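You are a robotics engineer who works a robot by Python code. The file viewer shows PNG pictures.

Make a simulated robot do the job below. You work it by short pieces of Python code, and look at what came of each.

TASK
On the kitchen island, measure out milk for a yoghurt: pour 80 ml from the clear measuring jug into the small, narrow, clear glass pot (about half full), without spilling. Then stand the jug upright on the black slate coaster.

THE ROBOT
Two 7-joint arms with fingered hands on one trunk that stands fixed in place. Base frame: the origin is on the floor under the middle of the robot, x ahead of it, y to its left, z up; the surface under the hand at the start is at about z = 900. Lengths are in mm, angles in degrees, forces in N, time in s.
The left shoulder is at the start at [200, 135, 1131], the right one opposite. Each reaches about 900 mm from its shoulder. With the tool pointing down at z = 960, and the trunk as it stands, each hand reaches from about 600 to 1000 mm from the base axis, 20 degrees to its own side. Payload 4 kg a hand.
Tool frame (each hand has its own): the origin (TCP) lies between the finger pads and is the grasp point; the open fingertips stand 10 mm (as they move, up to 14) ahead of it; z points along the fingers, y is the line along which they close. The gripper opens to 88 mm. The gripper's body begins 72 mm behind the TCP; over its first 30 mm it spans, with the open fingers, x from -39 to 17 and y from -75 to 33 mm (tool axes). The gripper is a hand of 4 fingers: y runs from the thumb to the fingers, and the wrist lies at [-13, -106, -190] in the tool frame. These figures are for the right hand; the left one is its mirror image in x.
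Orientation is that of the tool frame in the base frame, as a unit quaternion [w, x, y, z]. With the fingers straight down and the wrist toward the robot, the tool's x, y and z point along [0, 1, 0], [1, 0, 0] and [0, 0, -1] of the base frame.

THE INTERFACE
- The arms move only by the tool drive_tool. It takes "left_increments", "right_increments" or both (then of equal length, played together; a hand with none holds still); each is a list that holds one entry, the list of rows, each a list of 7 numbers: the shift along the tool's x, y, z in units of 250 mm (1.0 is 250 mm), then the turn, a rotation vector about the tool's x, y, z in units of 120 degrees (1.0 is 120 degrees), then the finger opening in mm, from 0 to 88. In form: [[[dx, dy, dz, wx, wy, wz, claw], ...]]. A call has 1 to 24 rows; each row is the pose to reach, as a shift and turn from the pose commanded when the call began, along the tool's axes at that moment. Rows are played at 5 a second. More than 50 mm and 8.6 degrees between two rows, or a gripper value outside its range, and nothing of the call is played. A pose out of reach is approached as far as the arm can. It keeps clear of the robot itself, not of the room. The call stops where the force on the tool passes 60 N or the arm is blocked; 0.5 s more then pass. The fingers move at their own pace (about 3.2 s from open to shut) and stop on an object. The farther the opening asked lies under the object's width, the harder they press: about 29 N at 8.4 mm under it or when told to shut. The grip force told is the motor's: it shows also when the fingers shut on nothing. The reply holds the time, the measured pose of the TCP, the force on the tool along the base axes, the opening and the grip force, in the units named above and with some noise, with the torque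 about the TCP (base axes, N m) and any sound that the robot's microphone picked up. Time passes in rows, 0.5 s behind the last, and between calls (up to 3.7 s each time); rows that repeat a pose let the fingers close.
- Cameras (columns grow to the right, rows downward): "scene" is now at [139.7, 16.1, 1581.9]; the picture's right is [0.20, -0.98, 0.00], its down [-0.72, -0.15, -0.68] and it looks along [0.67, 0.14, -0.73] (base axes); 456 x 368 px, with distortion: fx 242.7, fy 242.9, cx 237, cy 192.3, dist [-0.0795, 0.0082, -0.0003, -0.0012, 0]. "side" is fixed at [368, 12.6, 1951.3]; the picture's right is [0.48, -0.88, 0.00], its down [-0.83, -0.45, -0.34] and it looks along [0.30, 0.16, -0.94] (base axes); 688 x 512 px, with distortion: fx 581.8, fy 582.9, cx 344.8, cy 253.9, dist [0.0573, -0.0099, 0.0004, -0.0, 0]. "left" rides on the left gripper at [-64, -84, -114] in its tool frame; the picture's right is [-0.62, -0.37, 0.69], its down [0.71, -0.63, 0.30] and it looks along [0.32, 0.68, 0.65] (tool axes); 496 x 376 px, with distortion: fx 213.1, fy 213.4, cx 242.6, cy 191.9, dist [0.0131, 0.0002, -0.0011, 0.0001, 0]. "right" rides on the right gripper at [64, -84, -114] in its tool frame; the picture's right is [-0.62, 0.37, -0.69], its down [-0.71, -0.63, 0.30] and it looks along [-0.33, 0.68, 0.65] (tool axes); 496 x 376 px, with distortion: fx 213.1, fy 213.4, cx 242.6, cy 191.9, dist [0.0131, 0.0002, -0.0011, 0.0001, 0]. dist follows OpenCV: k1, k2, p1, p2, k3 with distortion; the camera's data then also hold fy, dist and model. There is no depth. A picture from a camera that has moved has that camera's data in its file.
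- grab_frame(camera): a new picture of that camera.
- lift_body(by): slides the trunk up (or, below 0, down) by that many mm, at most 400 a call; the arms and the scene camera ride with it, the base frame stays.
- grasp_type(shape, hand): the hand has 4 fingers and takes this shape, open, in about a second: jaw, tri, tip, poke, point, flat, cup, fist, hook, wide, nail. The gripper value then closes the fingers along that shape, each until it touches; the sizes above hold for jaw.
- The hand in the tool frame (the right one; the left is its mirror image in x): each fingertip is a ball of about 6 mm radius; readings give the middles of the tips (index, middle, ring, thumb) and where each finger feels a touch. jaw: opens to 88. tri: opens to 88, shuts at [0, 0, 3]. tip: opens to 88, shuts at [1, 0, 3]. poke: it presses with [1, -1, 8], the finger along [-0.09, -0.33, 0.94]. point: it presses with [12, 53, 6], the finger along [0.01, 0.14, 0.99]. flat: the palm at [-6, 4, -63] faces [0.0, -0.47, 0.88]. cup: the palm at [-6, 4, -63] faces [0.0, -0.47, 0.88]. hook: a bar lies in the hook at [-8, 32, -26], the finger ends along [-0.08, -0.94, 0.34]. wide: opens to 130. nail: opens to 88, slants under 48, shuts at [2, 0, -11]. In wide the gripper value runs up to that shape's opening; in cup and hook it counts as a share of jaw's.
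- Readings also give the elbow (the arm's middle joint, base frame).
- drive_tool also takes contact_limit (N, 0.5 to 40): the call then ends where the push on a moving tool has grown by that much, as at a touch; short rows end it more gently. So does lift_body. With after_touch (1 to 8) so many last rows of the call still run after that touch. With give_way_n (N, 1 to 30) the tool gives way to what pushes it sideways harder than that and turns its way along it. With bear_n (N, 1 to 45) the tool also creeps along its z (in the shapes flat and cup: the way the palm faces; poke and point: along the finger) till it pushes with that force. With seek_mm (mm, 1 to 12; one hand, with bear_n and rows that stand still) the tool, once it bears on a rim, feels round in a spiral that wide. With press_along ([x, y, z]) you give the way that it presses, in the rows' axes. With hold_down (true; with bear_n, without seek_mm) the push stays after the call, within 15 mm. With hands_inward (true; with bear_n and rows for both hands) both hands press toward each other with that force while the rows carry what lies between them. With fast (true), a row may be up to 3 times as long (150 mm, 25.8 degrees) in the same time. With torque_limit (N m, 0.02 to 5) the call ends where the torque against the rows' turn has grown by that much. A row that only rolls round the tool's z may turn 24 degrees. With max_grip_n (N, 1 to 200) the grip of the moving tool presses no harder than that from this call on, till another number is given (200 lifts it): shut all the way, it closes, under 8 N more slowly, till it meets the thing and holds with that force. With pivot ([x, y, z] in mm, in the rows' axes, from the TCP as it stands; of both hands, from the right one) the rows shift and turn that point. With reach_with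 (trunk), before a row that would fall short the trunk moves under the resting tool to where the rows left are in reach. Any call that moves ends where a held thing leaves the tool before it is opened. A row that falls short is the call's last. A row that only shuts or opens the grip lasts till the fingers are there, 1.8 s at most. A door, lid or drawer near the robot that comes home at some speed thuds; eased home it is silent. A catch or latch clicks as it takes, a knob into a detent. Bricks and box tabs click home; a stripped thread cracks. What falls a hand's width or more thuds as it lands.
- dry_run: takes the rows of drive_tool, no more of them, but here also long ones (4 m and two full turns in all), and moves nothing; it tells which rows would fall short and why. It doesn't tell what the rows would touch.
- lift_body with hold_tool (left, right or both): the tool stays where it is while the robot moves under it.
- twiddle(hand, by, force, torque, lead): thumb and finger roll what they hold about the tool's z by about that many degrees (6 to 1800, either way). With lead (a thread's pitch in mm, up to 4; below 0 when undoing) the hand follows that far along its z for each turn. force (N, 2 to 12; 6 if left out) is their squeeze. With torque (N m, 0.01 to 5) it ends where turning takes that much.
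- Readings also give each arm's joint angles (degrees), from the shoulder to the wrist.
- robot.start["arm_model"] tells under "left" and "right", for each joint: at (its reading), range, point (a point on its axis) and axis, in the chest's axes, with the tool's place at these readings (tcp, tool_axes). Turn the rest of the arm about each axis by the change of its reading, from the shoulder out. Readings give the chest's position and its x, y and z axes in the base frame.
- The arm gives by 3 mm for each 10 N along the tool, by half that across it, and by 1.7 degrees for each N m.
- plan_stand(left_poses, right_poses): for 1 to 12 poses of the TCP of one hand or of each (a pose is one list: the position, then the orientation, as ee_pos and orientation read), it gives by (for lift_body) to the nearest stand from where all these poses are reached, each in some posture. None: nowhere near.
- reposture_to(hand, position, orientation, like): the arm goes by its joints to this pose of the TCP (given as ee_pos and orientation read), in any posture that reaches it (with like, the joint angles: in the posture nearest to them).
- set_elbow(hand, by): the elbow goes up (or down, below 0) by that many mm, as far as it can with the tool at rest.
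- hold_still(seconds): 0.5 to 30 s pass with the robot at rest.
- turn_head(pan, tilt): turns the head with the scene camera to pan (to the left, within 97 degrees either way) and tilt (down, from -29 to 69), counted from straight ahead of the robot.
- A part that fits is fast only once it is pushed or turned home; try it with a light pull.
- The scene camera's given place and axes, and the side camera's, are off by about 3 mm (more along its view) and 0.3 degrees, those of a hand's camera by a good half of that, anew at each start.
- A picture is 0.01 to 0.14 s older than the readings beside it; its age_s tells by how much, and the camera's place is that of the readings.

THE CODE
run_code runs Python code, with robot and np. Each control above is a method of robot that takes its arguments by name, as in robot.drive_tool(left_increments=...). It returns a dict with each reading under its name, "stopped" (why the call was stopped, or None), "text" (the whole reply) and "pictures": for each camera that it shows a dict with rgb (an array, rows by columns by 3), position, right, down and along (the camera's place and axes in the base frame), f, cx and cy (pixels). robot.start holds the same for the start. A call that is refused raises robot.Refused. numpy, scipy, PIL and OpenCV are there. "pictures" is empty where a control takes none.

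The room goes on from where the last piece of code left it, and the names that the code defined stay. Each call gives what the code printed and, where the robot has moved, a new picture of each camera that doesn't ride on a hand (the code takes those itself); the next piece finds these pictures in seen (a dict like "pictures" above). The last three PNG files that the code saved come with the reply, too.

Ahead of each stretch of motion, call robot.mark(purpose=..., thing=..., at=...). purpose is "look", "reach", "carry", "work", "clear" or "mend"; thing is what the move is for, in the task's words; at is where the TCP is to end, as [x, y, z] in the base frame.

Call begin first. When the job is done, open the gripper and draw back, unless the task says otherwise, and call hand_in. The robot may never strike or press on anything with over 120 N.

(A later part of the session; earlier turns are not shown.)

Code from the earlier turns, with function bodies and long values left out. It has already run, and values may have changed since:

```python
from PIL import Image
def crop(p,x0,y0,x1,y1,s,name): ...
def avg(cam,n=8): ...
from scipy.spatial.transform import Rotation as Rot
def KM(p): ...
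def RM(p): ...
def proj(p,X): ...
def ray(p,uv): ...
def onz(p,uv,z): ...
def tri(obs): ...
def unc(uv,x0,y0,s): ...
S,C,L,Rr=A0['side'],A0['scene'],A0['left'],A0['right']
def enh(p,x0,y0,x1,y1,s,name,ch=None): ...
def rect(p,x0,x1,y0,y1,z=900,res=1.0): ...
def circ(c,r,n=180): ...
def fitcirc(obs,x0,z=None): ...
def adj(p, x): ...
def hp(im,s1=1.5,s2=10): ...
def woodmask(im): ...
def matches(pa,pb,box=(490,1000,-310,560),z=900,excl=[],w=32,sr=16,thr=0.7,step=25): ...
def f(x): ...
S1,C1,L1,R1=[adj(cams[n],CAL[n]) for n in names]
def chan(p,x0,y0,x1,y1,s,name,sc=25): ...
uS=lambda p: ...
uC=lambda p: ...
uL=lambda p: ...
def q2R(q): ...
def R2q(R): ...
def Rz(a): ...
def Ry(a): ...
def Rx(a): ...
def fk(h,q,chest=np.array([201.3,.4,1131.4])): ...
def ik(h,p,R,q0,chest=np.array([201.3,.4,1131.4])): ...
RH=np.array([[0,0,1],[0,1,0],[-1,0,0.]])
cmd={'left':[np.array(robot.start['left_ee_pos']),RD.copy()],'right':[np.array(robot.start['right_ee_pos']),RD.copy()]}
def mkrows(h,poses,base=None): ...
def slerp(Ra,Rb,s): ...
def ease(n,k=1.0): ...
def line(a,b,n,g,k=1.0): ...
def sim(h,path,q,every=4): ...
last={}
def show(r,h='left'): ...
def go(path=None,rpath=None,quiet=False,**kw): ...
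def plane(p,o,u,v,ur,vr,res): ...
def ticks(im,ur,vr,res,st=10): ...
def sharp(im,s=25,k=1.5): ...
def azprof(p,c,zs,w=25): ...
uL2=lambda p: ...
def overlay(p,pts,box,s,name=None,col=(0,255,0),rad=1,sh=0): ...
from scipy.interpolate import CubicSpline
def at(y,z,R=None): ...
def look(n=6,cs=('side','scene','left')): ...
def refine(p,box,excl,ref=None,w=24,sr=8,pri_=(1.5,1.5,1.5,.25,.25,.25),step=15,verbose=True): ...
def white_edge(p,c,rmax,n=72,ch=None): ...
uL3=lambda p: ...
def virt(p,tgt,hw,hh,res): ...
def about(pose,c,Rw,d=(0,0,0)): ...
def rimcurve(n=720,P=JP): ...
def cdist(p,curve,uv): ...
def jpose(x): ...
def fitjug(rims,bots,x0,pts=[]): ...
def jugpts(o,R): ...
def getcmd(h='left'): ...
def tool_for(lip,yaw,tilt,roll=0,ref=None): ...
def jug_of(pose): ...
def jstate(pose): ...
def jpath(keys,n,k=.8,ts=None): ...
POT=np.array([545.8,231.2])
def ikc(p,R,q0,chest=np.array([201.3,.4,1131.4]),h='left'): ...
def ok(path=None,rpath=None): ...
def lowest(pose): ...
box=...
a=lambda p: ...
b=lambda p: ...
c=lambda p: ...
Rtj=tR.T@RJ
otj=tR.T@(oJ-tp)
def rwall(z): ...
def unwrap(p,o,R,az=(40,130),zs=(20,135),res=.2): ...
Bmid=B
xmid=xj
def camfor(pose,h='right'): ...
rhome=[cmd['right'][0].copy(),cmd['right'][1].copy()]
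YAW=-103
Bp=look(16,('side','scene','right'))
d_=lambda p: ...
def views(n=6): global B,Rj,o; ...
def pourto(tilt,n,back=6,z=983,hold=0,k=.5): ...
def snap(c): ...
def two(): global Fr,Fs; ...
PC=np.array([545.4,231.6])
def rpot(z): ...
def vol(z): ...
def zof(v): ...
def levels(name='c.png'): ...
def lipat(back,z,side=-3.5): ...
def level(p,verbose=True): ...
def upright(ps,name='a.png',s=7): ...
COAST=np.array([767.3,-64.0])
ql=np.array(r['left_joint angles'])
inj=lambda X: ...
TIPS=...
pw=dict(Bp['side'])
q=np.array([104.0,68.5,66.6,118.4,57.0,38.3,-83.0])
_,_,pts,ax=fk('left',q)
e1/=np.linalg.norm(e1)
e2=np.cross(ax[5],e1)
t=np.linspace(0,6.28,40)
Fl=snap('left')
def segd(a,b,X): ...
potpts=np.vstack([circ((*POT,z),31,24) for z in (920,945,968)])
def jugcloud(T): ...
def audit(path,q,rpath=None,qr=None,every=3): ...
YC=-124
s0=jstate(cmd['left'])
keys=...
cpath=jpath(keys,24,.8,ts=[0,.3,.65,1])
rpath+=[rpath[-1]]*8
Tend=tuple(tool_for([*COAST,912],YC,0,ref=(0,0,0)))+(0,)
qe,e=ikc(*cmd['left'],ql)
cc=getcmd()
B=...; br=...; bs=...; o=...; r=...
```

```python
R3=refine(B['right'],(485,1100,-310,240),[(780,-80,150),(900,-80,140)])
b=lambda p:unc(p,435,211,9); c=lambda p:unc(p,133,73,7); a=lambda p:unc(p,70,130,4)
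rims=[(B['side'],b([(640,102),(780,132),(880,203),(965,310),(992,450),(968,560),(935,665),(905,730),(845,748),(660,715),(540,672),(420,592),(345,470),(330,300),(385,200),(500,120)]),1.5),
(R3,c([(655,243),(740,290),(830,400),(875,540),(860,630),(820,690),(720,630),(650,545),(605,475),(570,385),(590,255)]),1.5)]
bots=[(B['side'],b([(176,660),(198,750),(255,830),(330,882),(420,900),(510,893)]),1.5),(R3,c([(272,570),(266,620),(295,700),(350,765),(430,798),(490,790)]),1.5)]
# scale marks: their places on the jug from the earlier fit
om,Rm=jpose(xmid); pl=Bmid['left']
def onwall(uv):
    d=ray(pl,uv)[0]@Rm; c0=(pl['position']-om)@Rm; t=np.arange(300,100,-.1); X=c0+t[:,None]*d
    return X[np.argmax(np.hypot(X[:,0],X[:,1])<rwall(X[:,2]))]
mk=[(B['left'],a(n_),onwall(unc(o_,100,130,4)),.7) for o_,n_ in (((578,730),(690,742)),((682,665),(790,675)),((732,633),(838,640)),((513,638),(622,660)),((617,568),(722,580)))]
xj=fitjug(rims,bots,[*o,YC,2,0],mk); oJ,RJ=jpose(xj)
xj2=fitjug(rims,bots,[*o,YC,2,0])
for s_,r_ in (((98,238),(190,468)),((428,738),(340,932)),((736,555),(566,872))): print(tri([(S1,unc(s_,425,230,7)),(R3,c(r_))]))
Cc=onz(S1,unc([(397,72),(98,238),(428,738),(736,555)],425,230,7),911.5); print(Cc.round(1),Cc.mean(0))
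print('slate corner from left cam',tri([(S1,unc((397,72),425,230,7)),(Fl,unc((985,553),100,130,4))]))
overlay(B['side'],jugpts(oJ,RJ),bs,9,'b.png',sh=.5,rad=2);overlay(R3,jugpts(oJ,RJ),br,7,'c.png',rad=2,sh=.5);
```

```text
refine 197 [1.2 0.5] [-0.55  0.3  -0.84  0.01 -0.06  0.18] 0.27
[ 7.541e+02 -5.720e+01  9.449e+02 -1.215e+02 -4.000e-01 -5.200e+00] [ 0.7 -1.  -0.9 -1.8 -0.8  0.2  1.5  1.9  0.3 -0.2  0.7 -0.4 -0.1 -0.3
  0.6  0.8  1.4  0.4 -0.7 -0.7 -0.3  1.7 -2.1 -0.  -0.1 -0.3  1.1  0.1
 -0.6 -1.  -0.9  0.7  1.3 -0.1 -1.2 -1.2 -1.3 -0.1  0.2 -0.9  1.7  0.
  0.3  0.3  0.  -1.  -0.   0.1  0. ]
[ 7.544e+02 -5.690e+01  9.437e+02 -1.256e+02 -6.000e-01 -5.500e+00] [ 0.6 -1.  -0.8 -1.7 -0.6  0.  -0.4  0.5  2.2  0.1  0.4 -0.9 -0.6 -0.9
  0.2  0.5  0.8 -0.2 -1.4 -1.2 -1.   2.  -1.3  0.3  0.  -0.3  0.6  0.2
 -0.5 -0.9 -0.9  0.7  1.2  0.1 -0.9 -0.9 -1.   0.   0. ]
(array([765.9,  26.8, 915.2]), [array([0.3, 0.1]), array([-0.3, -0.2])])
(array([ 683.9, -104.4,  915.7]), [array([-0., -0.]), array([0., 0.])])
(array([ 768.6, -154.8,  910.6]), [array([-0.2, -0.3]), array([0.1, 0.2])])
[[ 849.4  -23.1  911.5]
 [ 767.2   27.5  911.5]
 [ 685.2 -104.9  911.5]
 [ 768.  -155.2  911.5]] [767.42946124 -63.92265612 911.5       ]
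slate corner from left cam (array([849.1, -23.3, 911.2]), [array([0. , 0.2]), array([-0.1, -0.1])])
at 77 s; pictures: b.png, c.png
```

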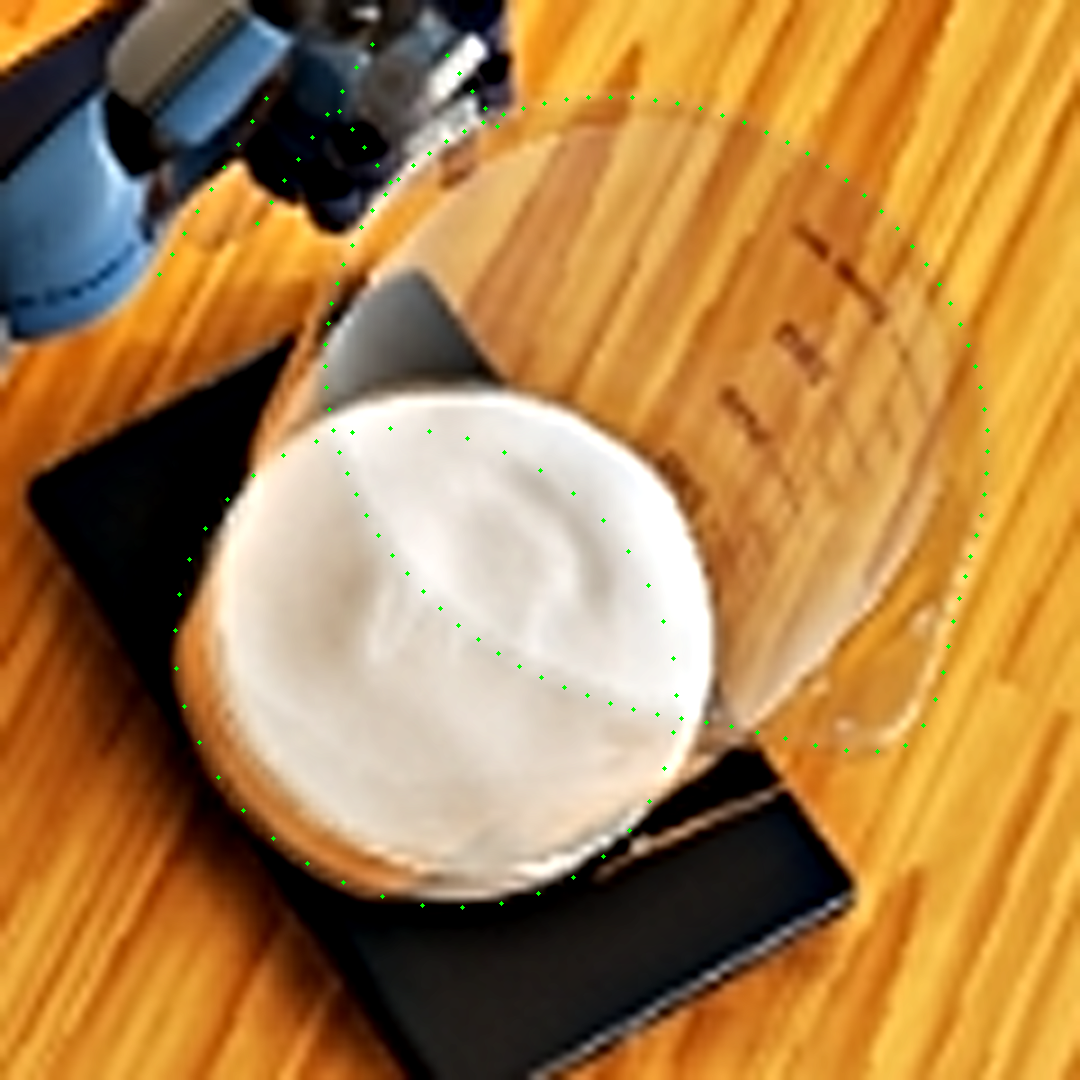

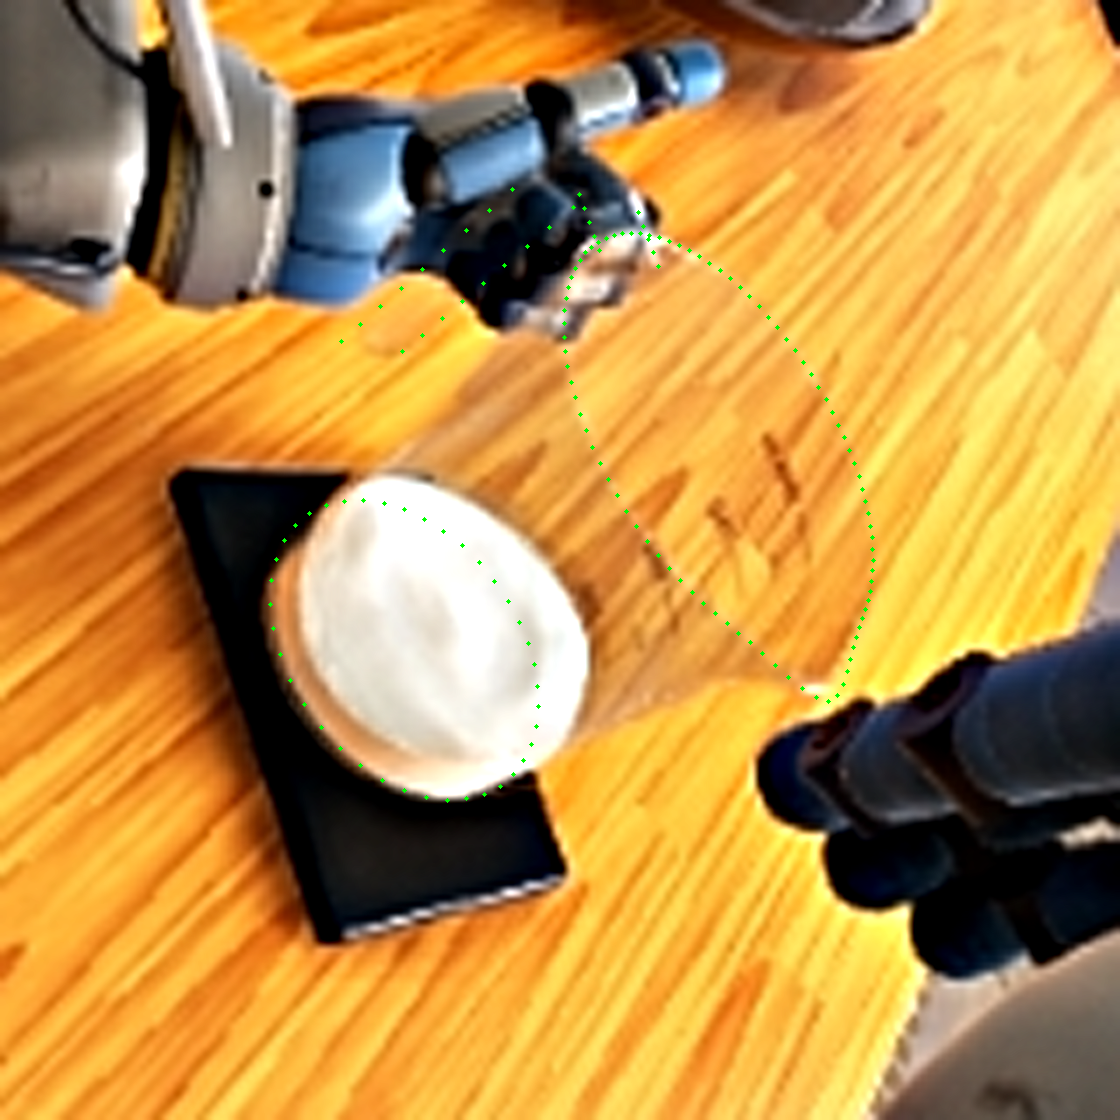

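```python
xf=(xj+xj2)/2; oJ,RJ=jpose(xf)
r=last['r']; tp=np.array(r['left_ee_pos']); tR=q2R(r['left_orientation'])
Rtj=tR.T@RJ; otj=tR.T@(oJ-tp)
Ta=tool_for([*COAST,920],YC,0.3,-2.3,ref=(0,0,0)); Tb=tool_for([*COAST,910],YC,0.3,-2.3,ref=(0,0,0))
path=line(cmd['left'],Ta,8,0,.5)+line(Ta,Tb,10,0,0)
q=audit(path,np.array(r['left_joint angles']),every=9); print(fk('left',q)[3][5].round(2))
if ok(path):
    robot.mark(purpose='carry',thing='clear measuring jug, onto the black slate coaster',at=Tb[0].tolist())
    r=go(path,contact_limit=3.5)
    B=look(2,('side','scene','right'))
    o,Rj,e=jug_of([np.array(r['left_ee_pos']),q2R(r['left_orientation'])]); print(o,e)
    R4=dict(R3); R4['rgb']=B['right']['rgb']
    overlay(B['side'],jugpts(o,Rj),(425,195,565,345),7,'b.png',sh=.5,rad=1);overlay(R4,jugpts(o,Rj),(83,43,293,233),5,'c.png',rad=1,sh=.5);
```

```text
8 [ 28.  79.  44.  88. 108.  61. -78.] e0.0 elb [ 530.  279. 1176.] wr [712. 125. 960.] fore-pot 107 hand-pot 166 jug-pot 286 low 917 
17 [ 27.  80.  43.  88. 107.  61. -78.] e0.0 elb [ 531.  277. 1169.] wr [712. 125. 951.] fore-pot 101 hand-pot 166 jug-pot 287 low 908 
[-0.75 -0.66  0.  ]
t 83.5 stopped stopped in row 12 (left hand): the force on the tool changed by as much as was asked; the commanded pose now lies on the row's line, as far along as the tool got
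   left_ee_pos [825.4, -44.4, 1038.7]
   left_orientation [0.596, 0.398, 0.409, -0.564]
   left_ft_force [-0.3, 0.0, -1.6]
   left_ft_torque [0.01, -0.16, 0.02]
   left_finger_gap 0.0
   left_finger_force 28.9
   left_shape hook
   left_fingertips [[-5.4, -3.2, -51.7], [9.6, -3.0, -54.9], [23.1, -5.1, -60.9], [-43.8, 40.0, -36.0]]
   left_touch [[-6.5, -1.7, -54.3], [7.5, -2.4, -57.8], [22.0, -3.0, -63.8], [-22.6, 0.2, -55.5]]
   left_joint angles [27.7, 78.4, 44.0, 88.9, 107.9, 61.0, -78.5]
   left_elbow [526.0, 277.8, 1175.8]
   left joints allow a turn about the tool's z of [90.0, -130.0]
   stopped in row 12 (left hand) the force on the tool changed by as much as was asked; the commanded pose now lies on the row's line, as far along as the tool got
   chest [201.4, 0.7, 1130.2]
   err [ 0.3 -0.4 10.1] [-0.41  0.01 -0.16]
[767.56074018 -65.12359046 920.23825205] [-1.24157007e+02 -4.64544707e-02 -2.07185618e+00]
at 84 s; pictures: scene, side, b.png, c.png
```

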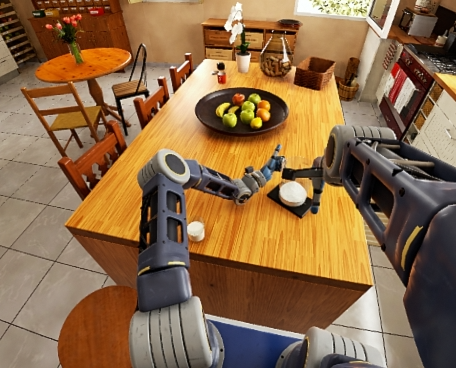

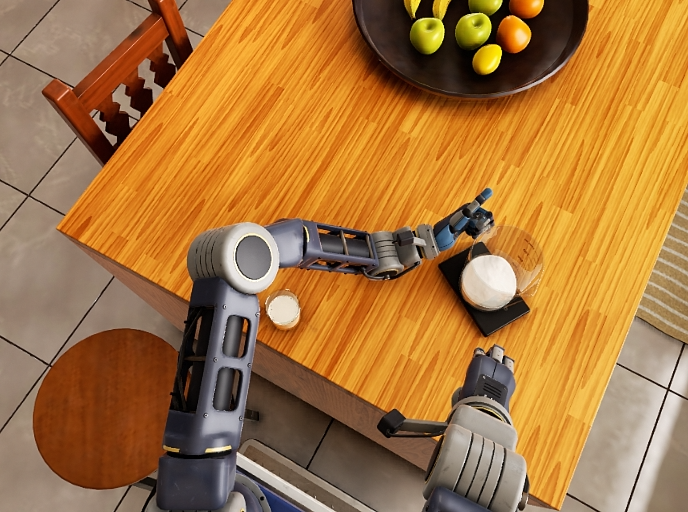

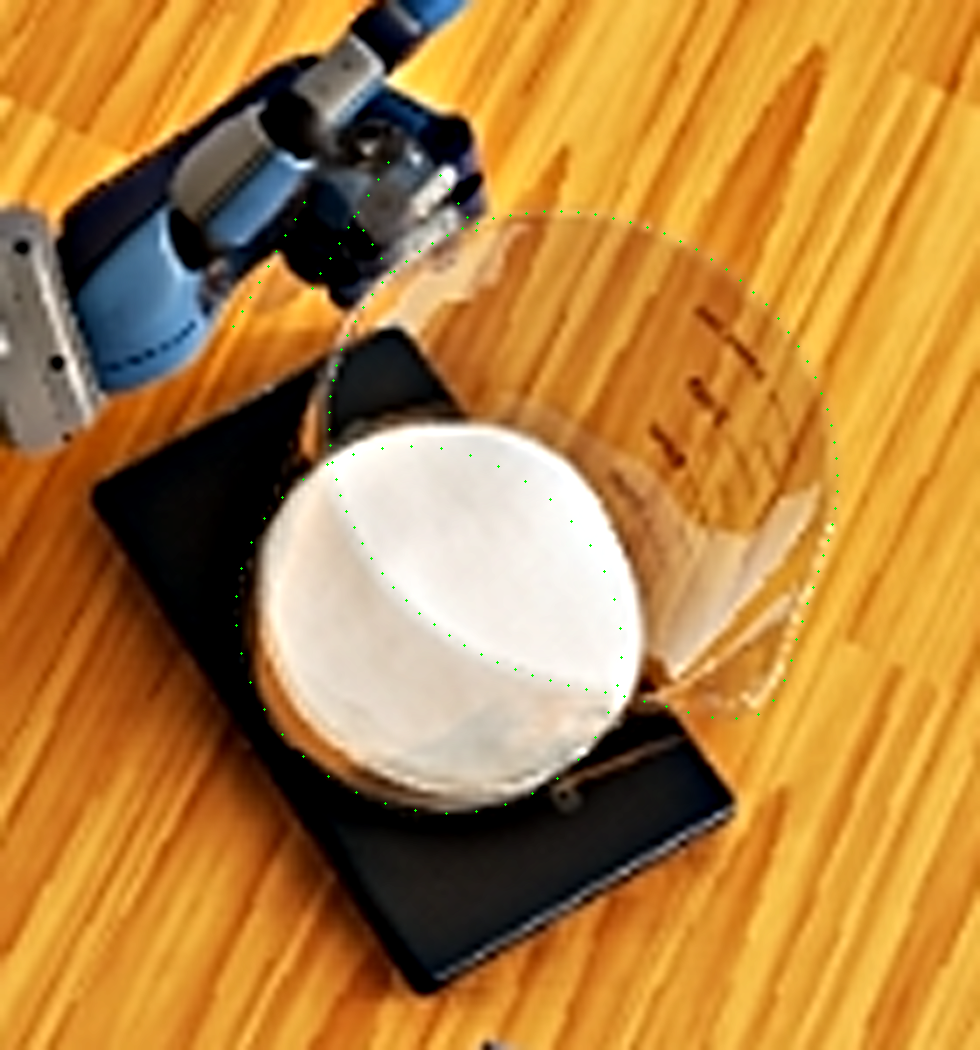

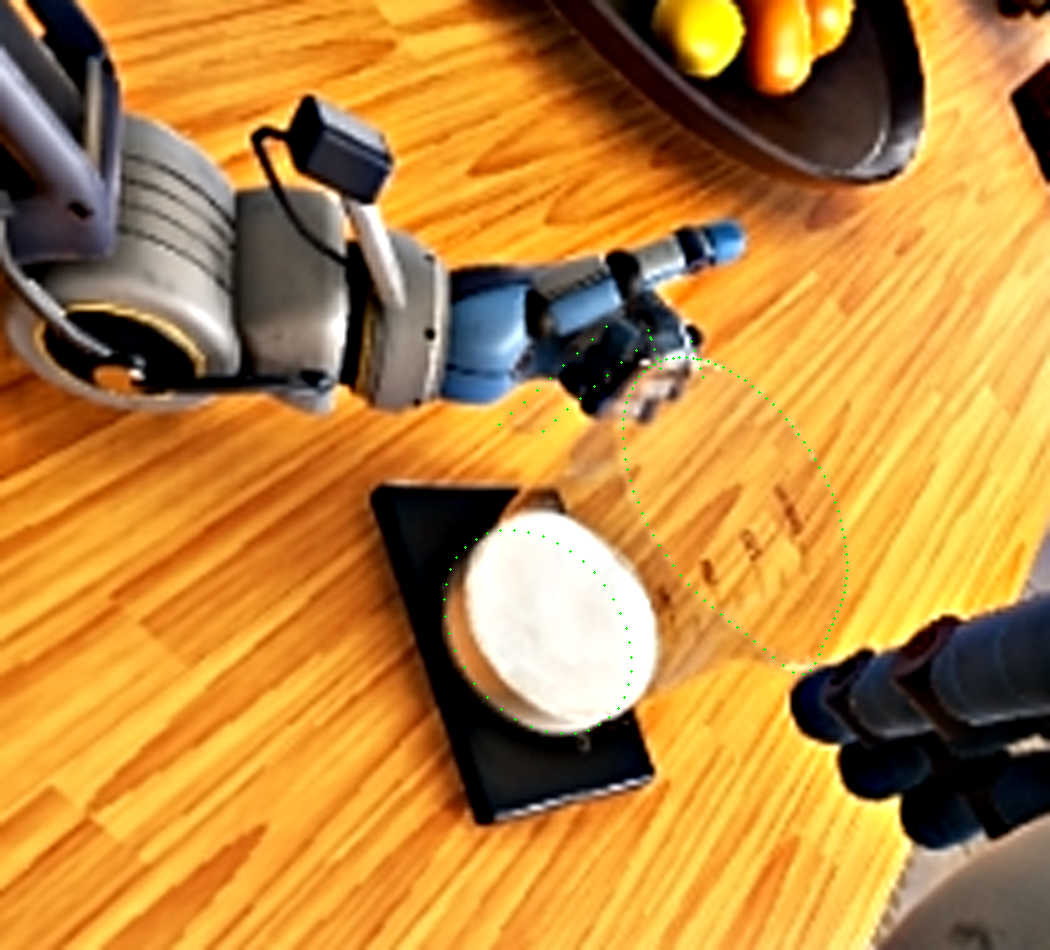

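```python
cc=getcmd(); print(cc[0].round(1)); cmd['left']=[cc[0],Tb[1]]
p,R=cmd['left']; p2=p+[0,0,-2.2]
robot.mark(purpose='carry',thing='clear measuring jug, onto the black slate coaster',at=p2.tolist())
r=go([(p+[0,0,-1.1],R,0),(p2,R,0),(p2,R,0),(p2,R,0)])
if r['left_mean force'][2]>-1.8:
    back=Rz(YC)@[-1.,0,0]
    robot.mark(purpose='clear',thing='handle of the clear measuring jug',at=(p2+8*back).tolist())
    r=go([(p2+s*back,R,g) for s,g in ((0,8),(0,16),(0,24),(.5,32),(1.5,42),(3,52),(4.5,62),(6,72),(7,80),(8,88))])
B=look(2,('side','scene','right','left')); R4=dict(R3); R4['rgb']=B['right']['rgb']
pts=jugpts(np.array([*COAST,916]),Rz(YC))
overlay(B['left'],None,(70,100,440,376),3,'a.png',sh=.5);overlay(B['side'],pts,(425,185,565,345),7,'b.png',sh=.5,rad=1);overlay(R4,pts,(83,43,293,233),5,'c.png',rad=1,sh=.5);
```

```text
fit 0.8
[ 824.6  -43.7 1038.9]
t 85.3 stopped None
   left_ee_pos [825.2, -44.0, 1037.9]
   left_orientation [0.596, 0.398, 0.409, -0.564]
   left_ft_force [0.5, 0.7, 3.4]
   left_mean force [-0.08, 0.78, 1.77]
   left_ft_torque [0.05, -0.14, -0.03]
   left_finger_gap 0.0
   left_finger_force 28.6
   left_shape hook
   left_fingertips [[-5.4, -3.2, -51.7], [9.6, -3.0, -54.9], [23.1, -5.1, -60.9], [-43.6, 39.0, -36.1]]
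   left_touch [[-6.4, -1.1, -54.1], [7.8, -1.1, -57.8], [22.1, -2.9, -64.3], [-22.1, -0.2, -55.9]]
   left_joint angles [27.7, 78.6, 43.9, 88.8, 107.8, 61.1, -78.4]
   left_elbow [532.0, 278.1, 1177.9]
   right_mean force [0.15, 0.76, 0.1]
   left joints allow a turn about the tool's z of [90.0, -130.0]
   chest [201.3, 0.7, 1130.3]
   err [ 0.6 -0.3  1.2] [-0.41  0.01 -0.16]
t 89.2 stopped None
   left_ee_pos [829.5, -38.9, 1035.9]
   left_orientation [0.595, 0.397, 0.412, -0.565]
   left_ft_force [-0.1, 0.6, -0.3]
   left_ft_torque [0.01, 0.01, 0.02]
   left_finger_gap 40.2
   left_finger_force 0.0
   left_shape hook
   left_fingertips [[-7.1, 28.8, -14.3], [9.2, 31.2, -8.0], [23.7, 25.7, -13.1], [-41.1, 40.8, -34.6]]
   left_joint angles [27.9, 78.8, 43.5, 87.7, 106.9, 61.0, -76.9]
   left_elbow [530.1, 278.4, 1175.8]
   left joints allow a turn about the tool's z of [80.0, -130.0]
   chest [201.4, 0.7, 1130.2]
   err [ 0.5 -1.8 -0.8] [-0.29  0.37 -0.11]
at 89 s; pictures: scene, side, a.png, b.png, c.png
```

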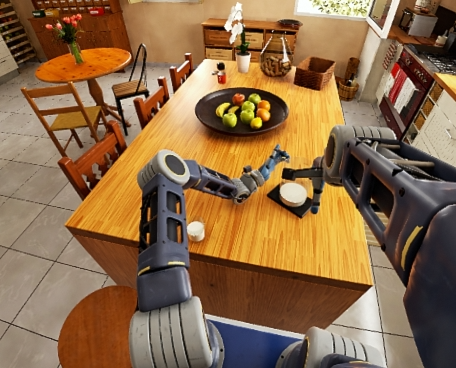

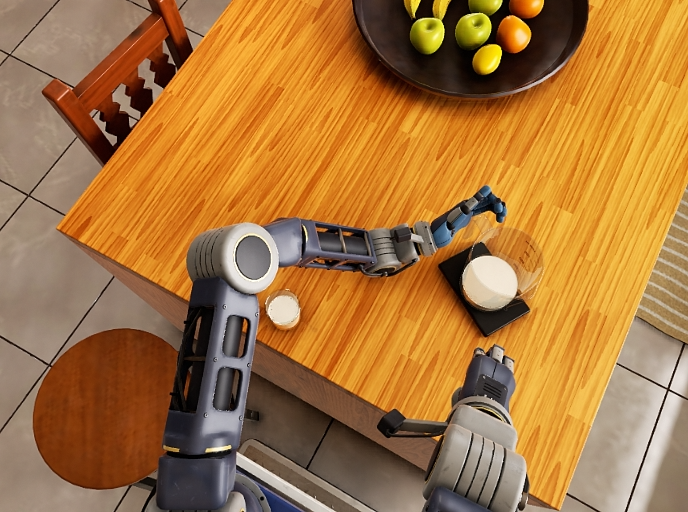

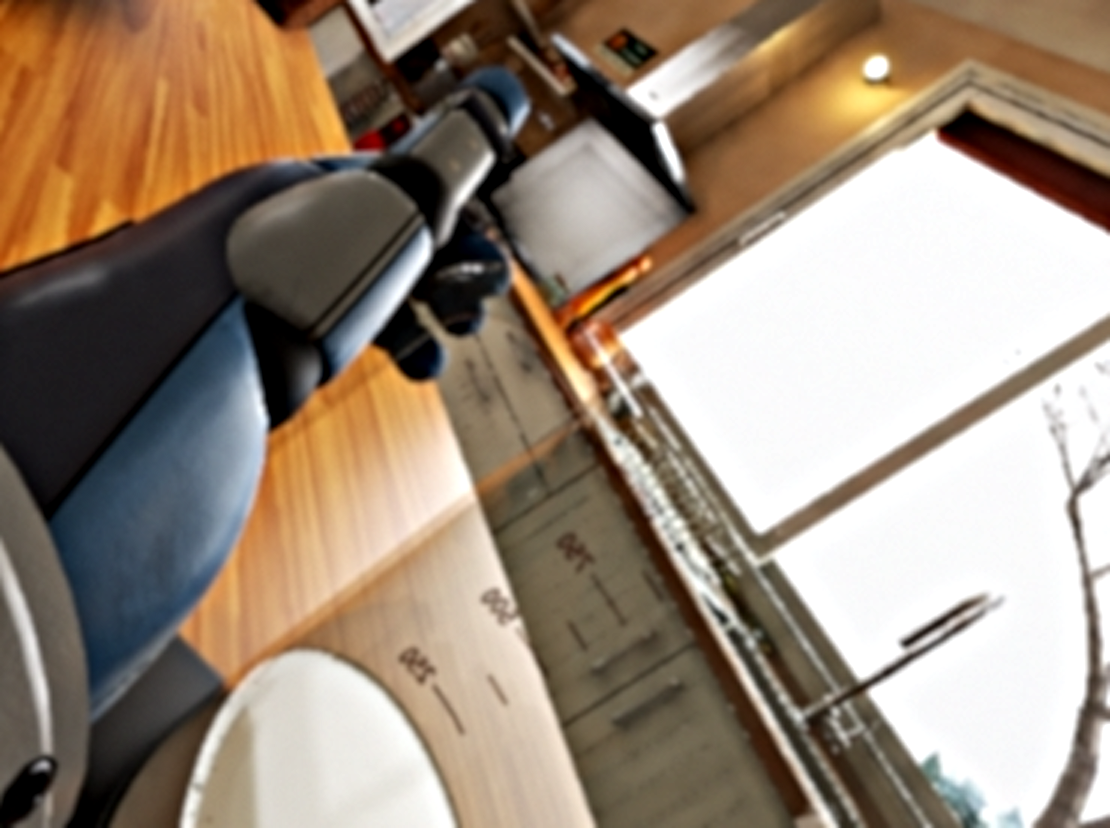

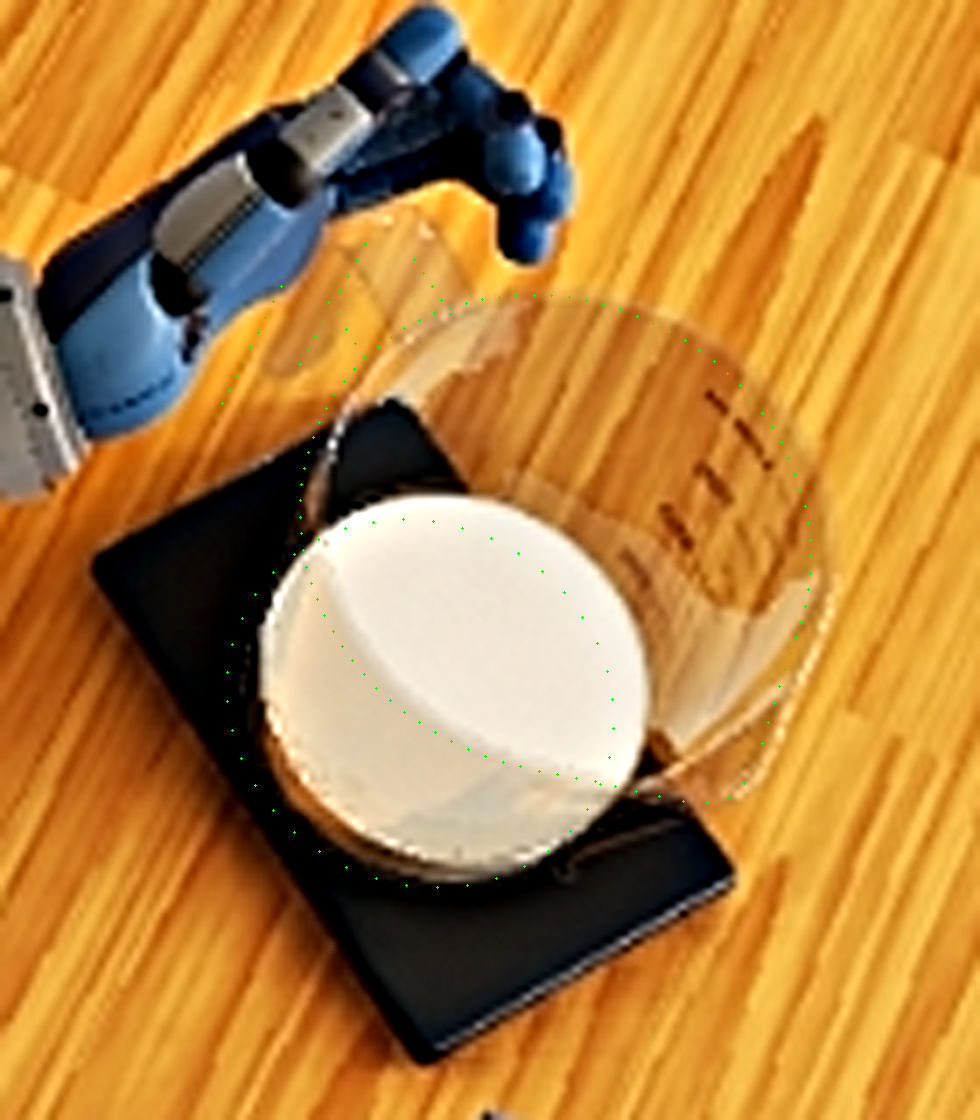

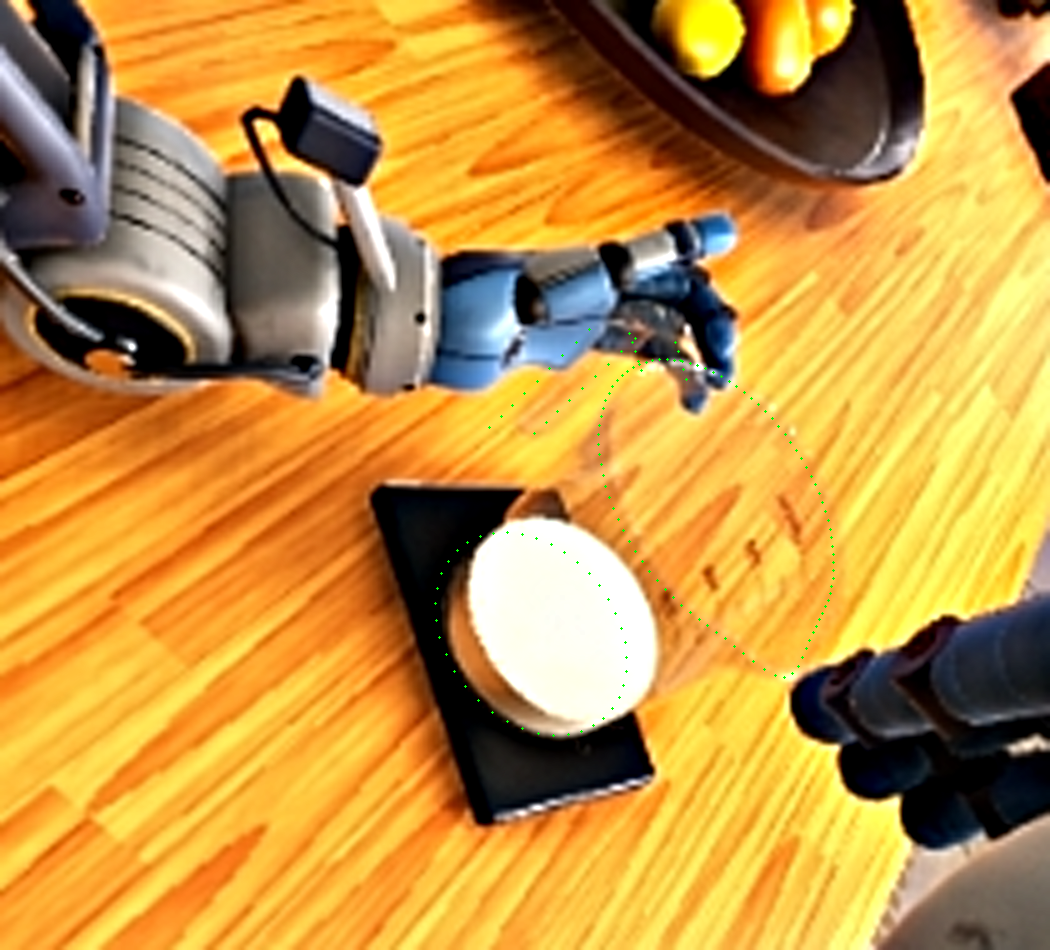

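```python
p,R=cmd['left']; Bend=B
keys=np.array([p,p+38*back+[0,0,12],p+[15,105,70],[770,210,1190]])
dd=np.r_[0,np.cumsum(np.linalg.norm(np.diff(keys,axis=0),axis=1))]; sp=CubicSpline(dd/dd[-1],keys,bc_type='natural')
Rend=Rz(-70)@Ry(5)@RH
path=[(sp(s),slerp(R,Rend,max(0,(s-.15)/.85)),88) for s in ease(16,.9)]
q=np.array(last['r']['left_joint angles']); sim('left',path,q,4)
if ok(path):
    robot.mark(purpose='clear',thing='clear measuring jug',at=keys[-1].tolist())
    r=go(path)
    B=look(6,('side','scene','right')); R4=dict(R3); R4['rgb']=B['right']['rgb']
    eS=white_edge(B['side'],proj(B['side'],[*COAST,943])[0],36,36); eR=white_edge(R4,proj(R4,[*COAST,943])[0],30,36)
    print('jug milk',fitcirc([(B['side'],eS),(R4,eR)],[*COAST,943,50]))
    eP=white_edge(B['side'],proj(B['side'],[*PC,942])[0],20,24); print('pot milk',fitcirc([(B['side'],eP)],[*PC,942,27],942))
    overlay(B['side'],None,(180,190,560,380),4,'a.png'); overlay(R4,None,(133,83,293,233),6,'b.png',sh=.4)
    d=np.abs(B['side']['rgb'].astype(float)/B['side']['rgb'].mean((0,1))-S['rgb']/S['rgb'].mean((0,1))).max(2); Image.fromarray(np.clip(d*400,0,255).astype(np.uint8)).resize((1376,1024)).save('c.png')
```

```text
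3 [ 854.    4. 1054.] q [ 29.  77.  42.  82. 103.  60. -68.] e0.0 elb [ 523.  290. 1186.] wr [739. 173. 978.]
7 [ 836.   86. 1121.] q [ 40.  61.  41.  95. 106.  54. -68.] e0.0 elb [ 466.  328. 1285.] wr [ 700.  250. 1078.]
11 [ 794.  169. 1170.] q [ 51.  45.  38. 105. 104.  51. -65.] e0.0 elb [ 392.  334. 1367.] wr [ 638.  320. 1159.]
15 [ 770.  210. 1190.] q [ 56.  38.  37. 107. 102.  51. -62.] e0.0 elb [ 357.  326. 1397.] wr [ 605.  352. 1194.]
t 92.8 stopped None
   left_ee_pos [771.1, 210.9, 1190.2]
   left_orientation [0.552, 0.423, 0.604, -0.39]
   left_ft_force [-0.2, -0.5, -0.2]
   left_ft_torque [0.0, 0.01, 0.0]
   left_finger_gap 40.2
   left_finger_force 0.0
   left_shape hook
   left_fingertips [[-7.1, 28.8, -14.3], [9.2, 31.2, -8.0], [23.7, 25.7, -13.1], [-41.1, 40.8, -34.6]]
   left_joint angles [55.4, 38.0, 36.4, 107.0, 101.2, 51.3, -61.1]
   left_elbow [359.4, 325.1, 1397.5]
   left joints allow a turn about the tool's z of [160.0, -150.0]
   chest [201.2, 0.8, 1130.3]
   err [1.1 0.9 0.2] [-0.09  0.22 -0.23]
jug milk (array([769.4, -68.2, 940.3,  50.2]), array([-1.3, -1.5, -0.9, -1. , -1.1, -0.7, -0.1,  1.5, -1. , -1.2, -1. ,
       -1.2, -0.8, -0.9, -0.4, -0.5, -0.5, -0.7, -0. ,  0.3,  0.3, -0. ,
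        0.1,  0.6,  0.1,  0.2,  0.3, -0.2,  0.2,  0.2, -0.4, -0. , -0.4,
       -0.6, -0.3, -1.1, -0. , -0.2, -0.9, -0.9, -0.6, -0.9, -0.8,  0.2,
        3.9,  7.3, 10.1, -1.4, -1.3, -1.5, -1. , -1.1, -0.5, -0.7, -1.1,
       -0.6, -0.8,  0. ,  0.1,  0.3,  0. , -0. ,  0.2,  0.7,  0.9,  1.2,
        0.7,  0.8,  0.7,  0.9,  0.5, -0.3]))
pot milk (array([544.4, 230. , 942. ,  29.1]), array([-1.5, -1.5,  0.8,  2.6,  3.6,  3.2, -3. , -2.6, -1.7, -1.6, -1.2,
        0.5,  4.1,  0.3,  0.2, -0.2,  0.4, -0.2, -0.4, -1.3, -0.9,  3.2,
        0.4, -3. ]))
at 93 s; pictures: scene, side, a.png, b.png, c.png
```

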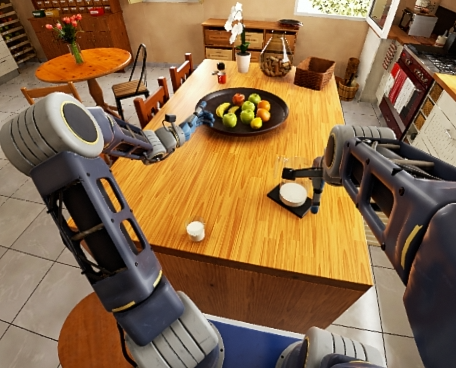

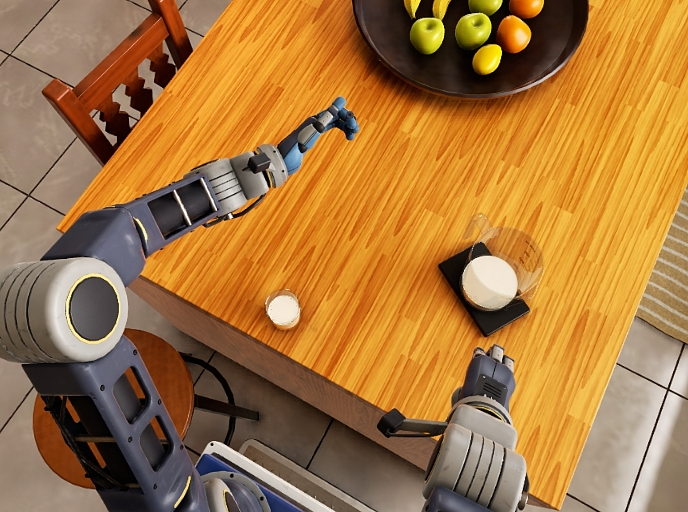

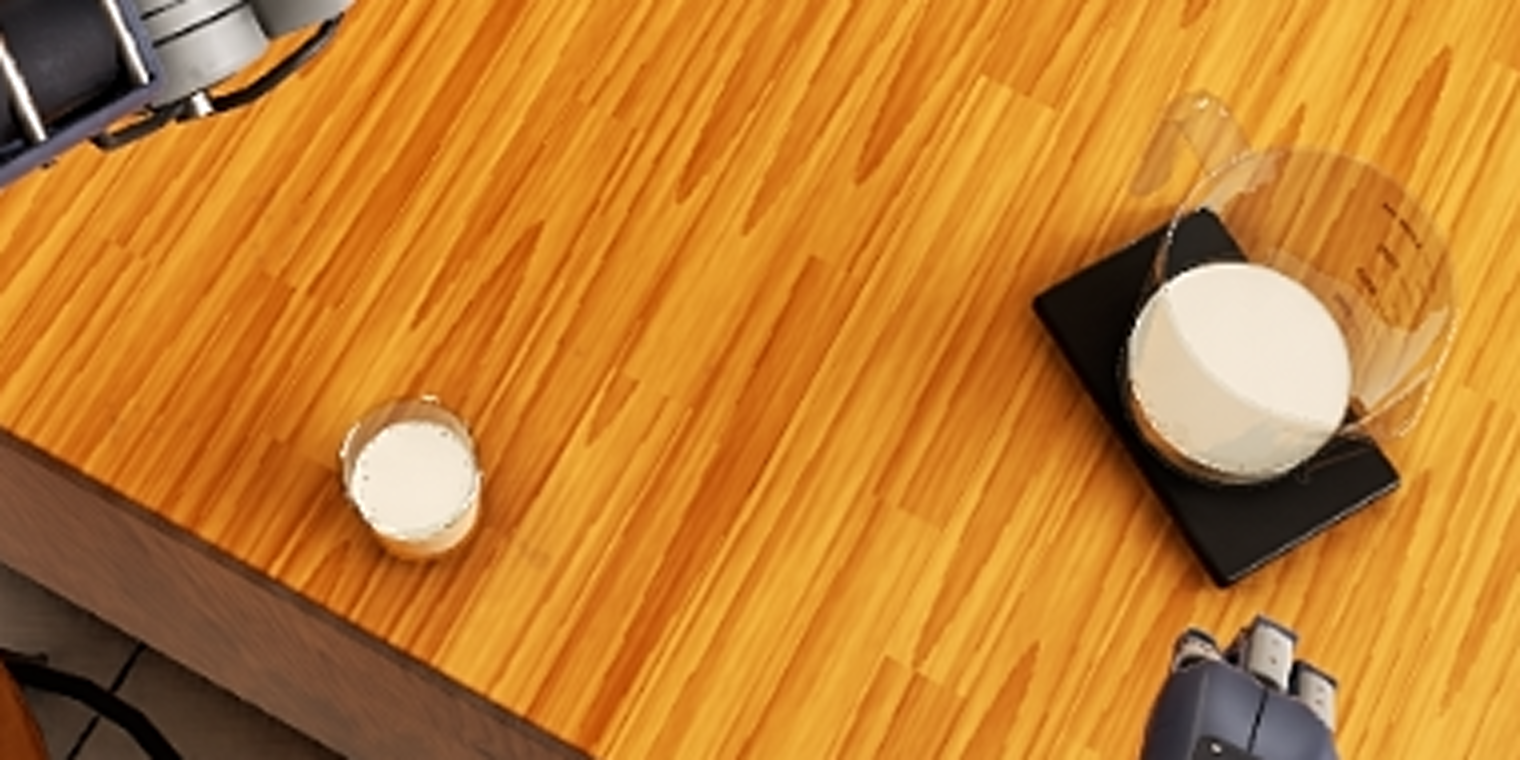

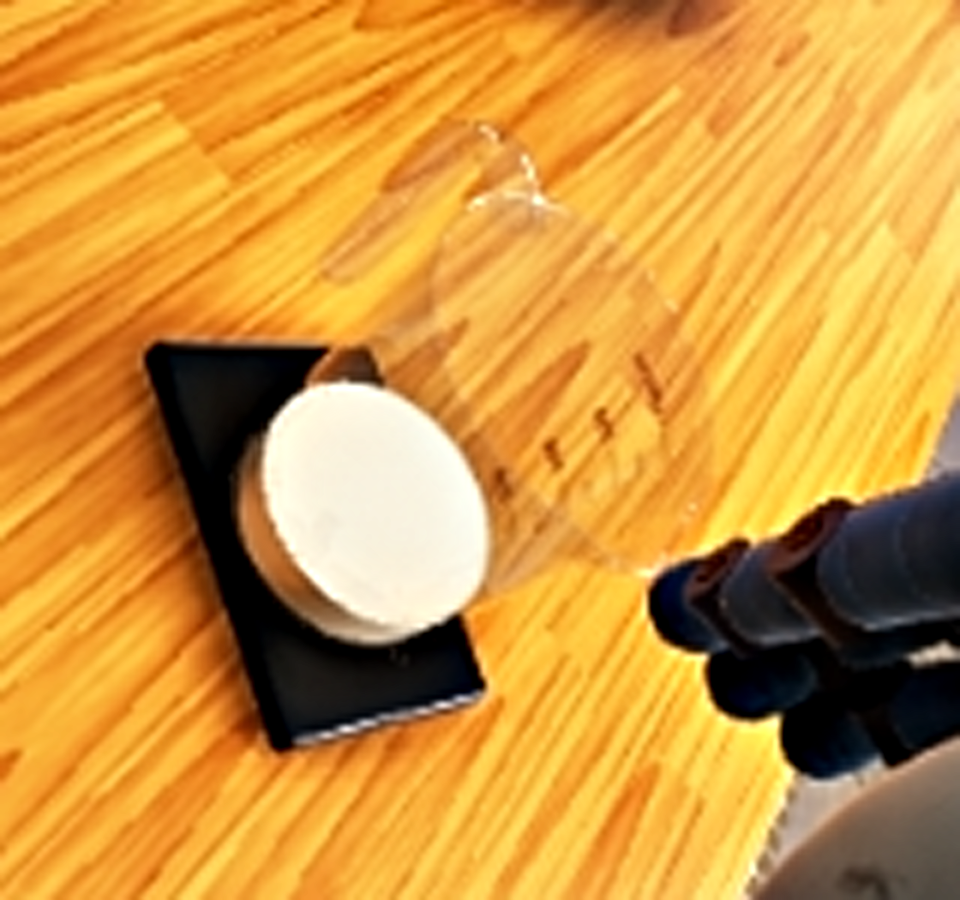

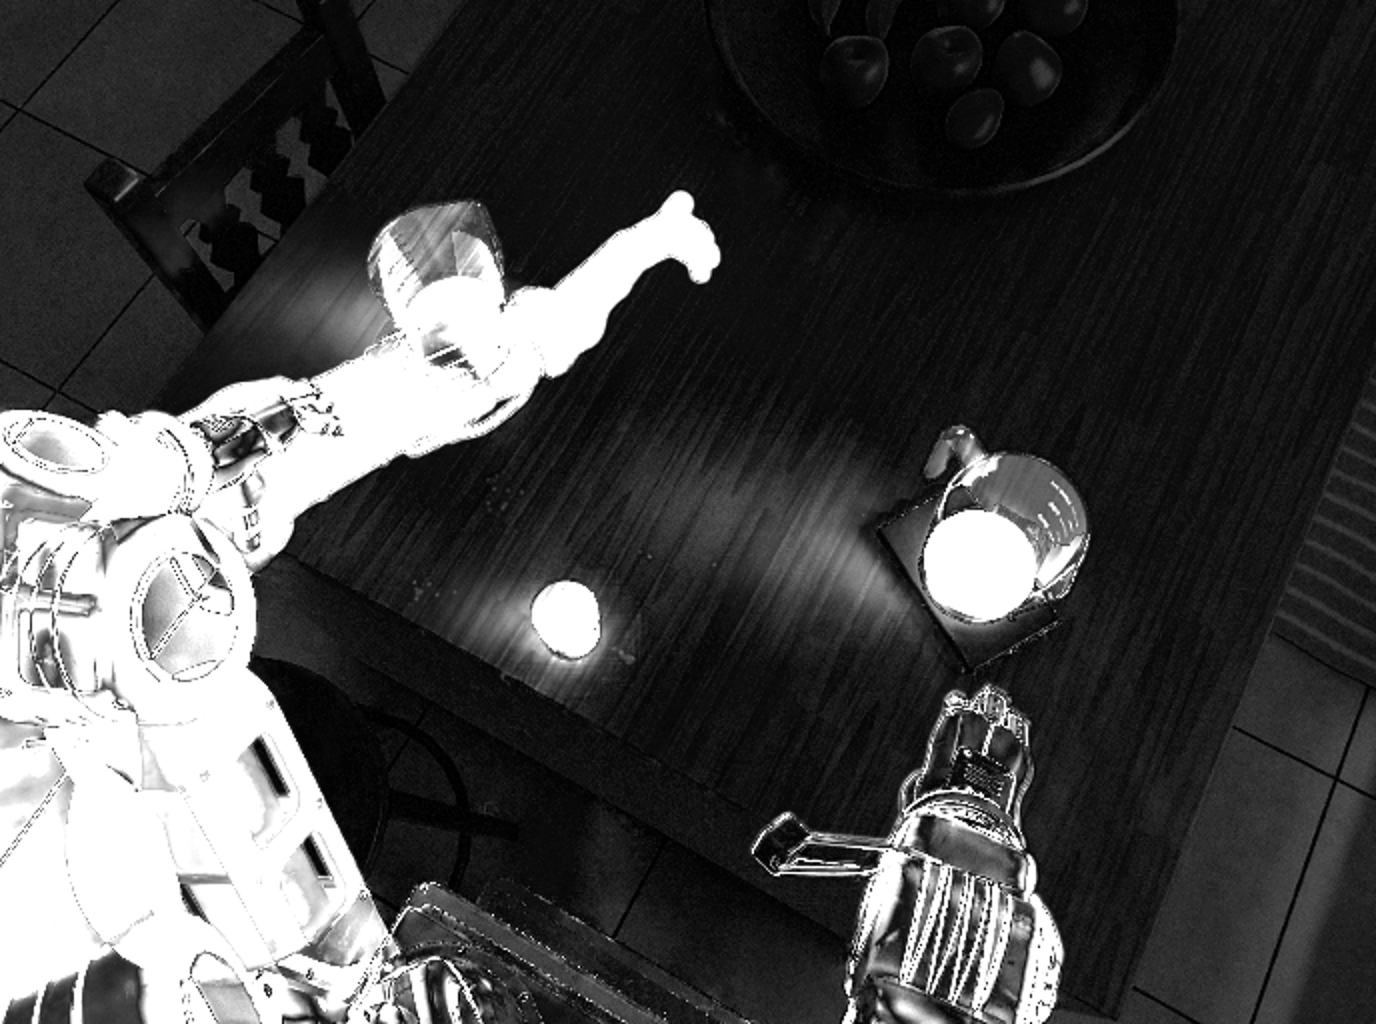

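Request:
hand_in()

```text
Handed in.
```

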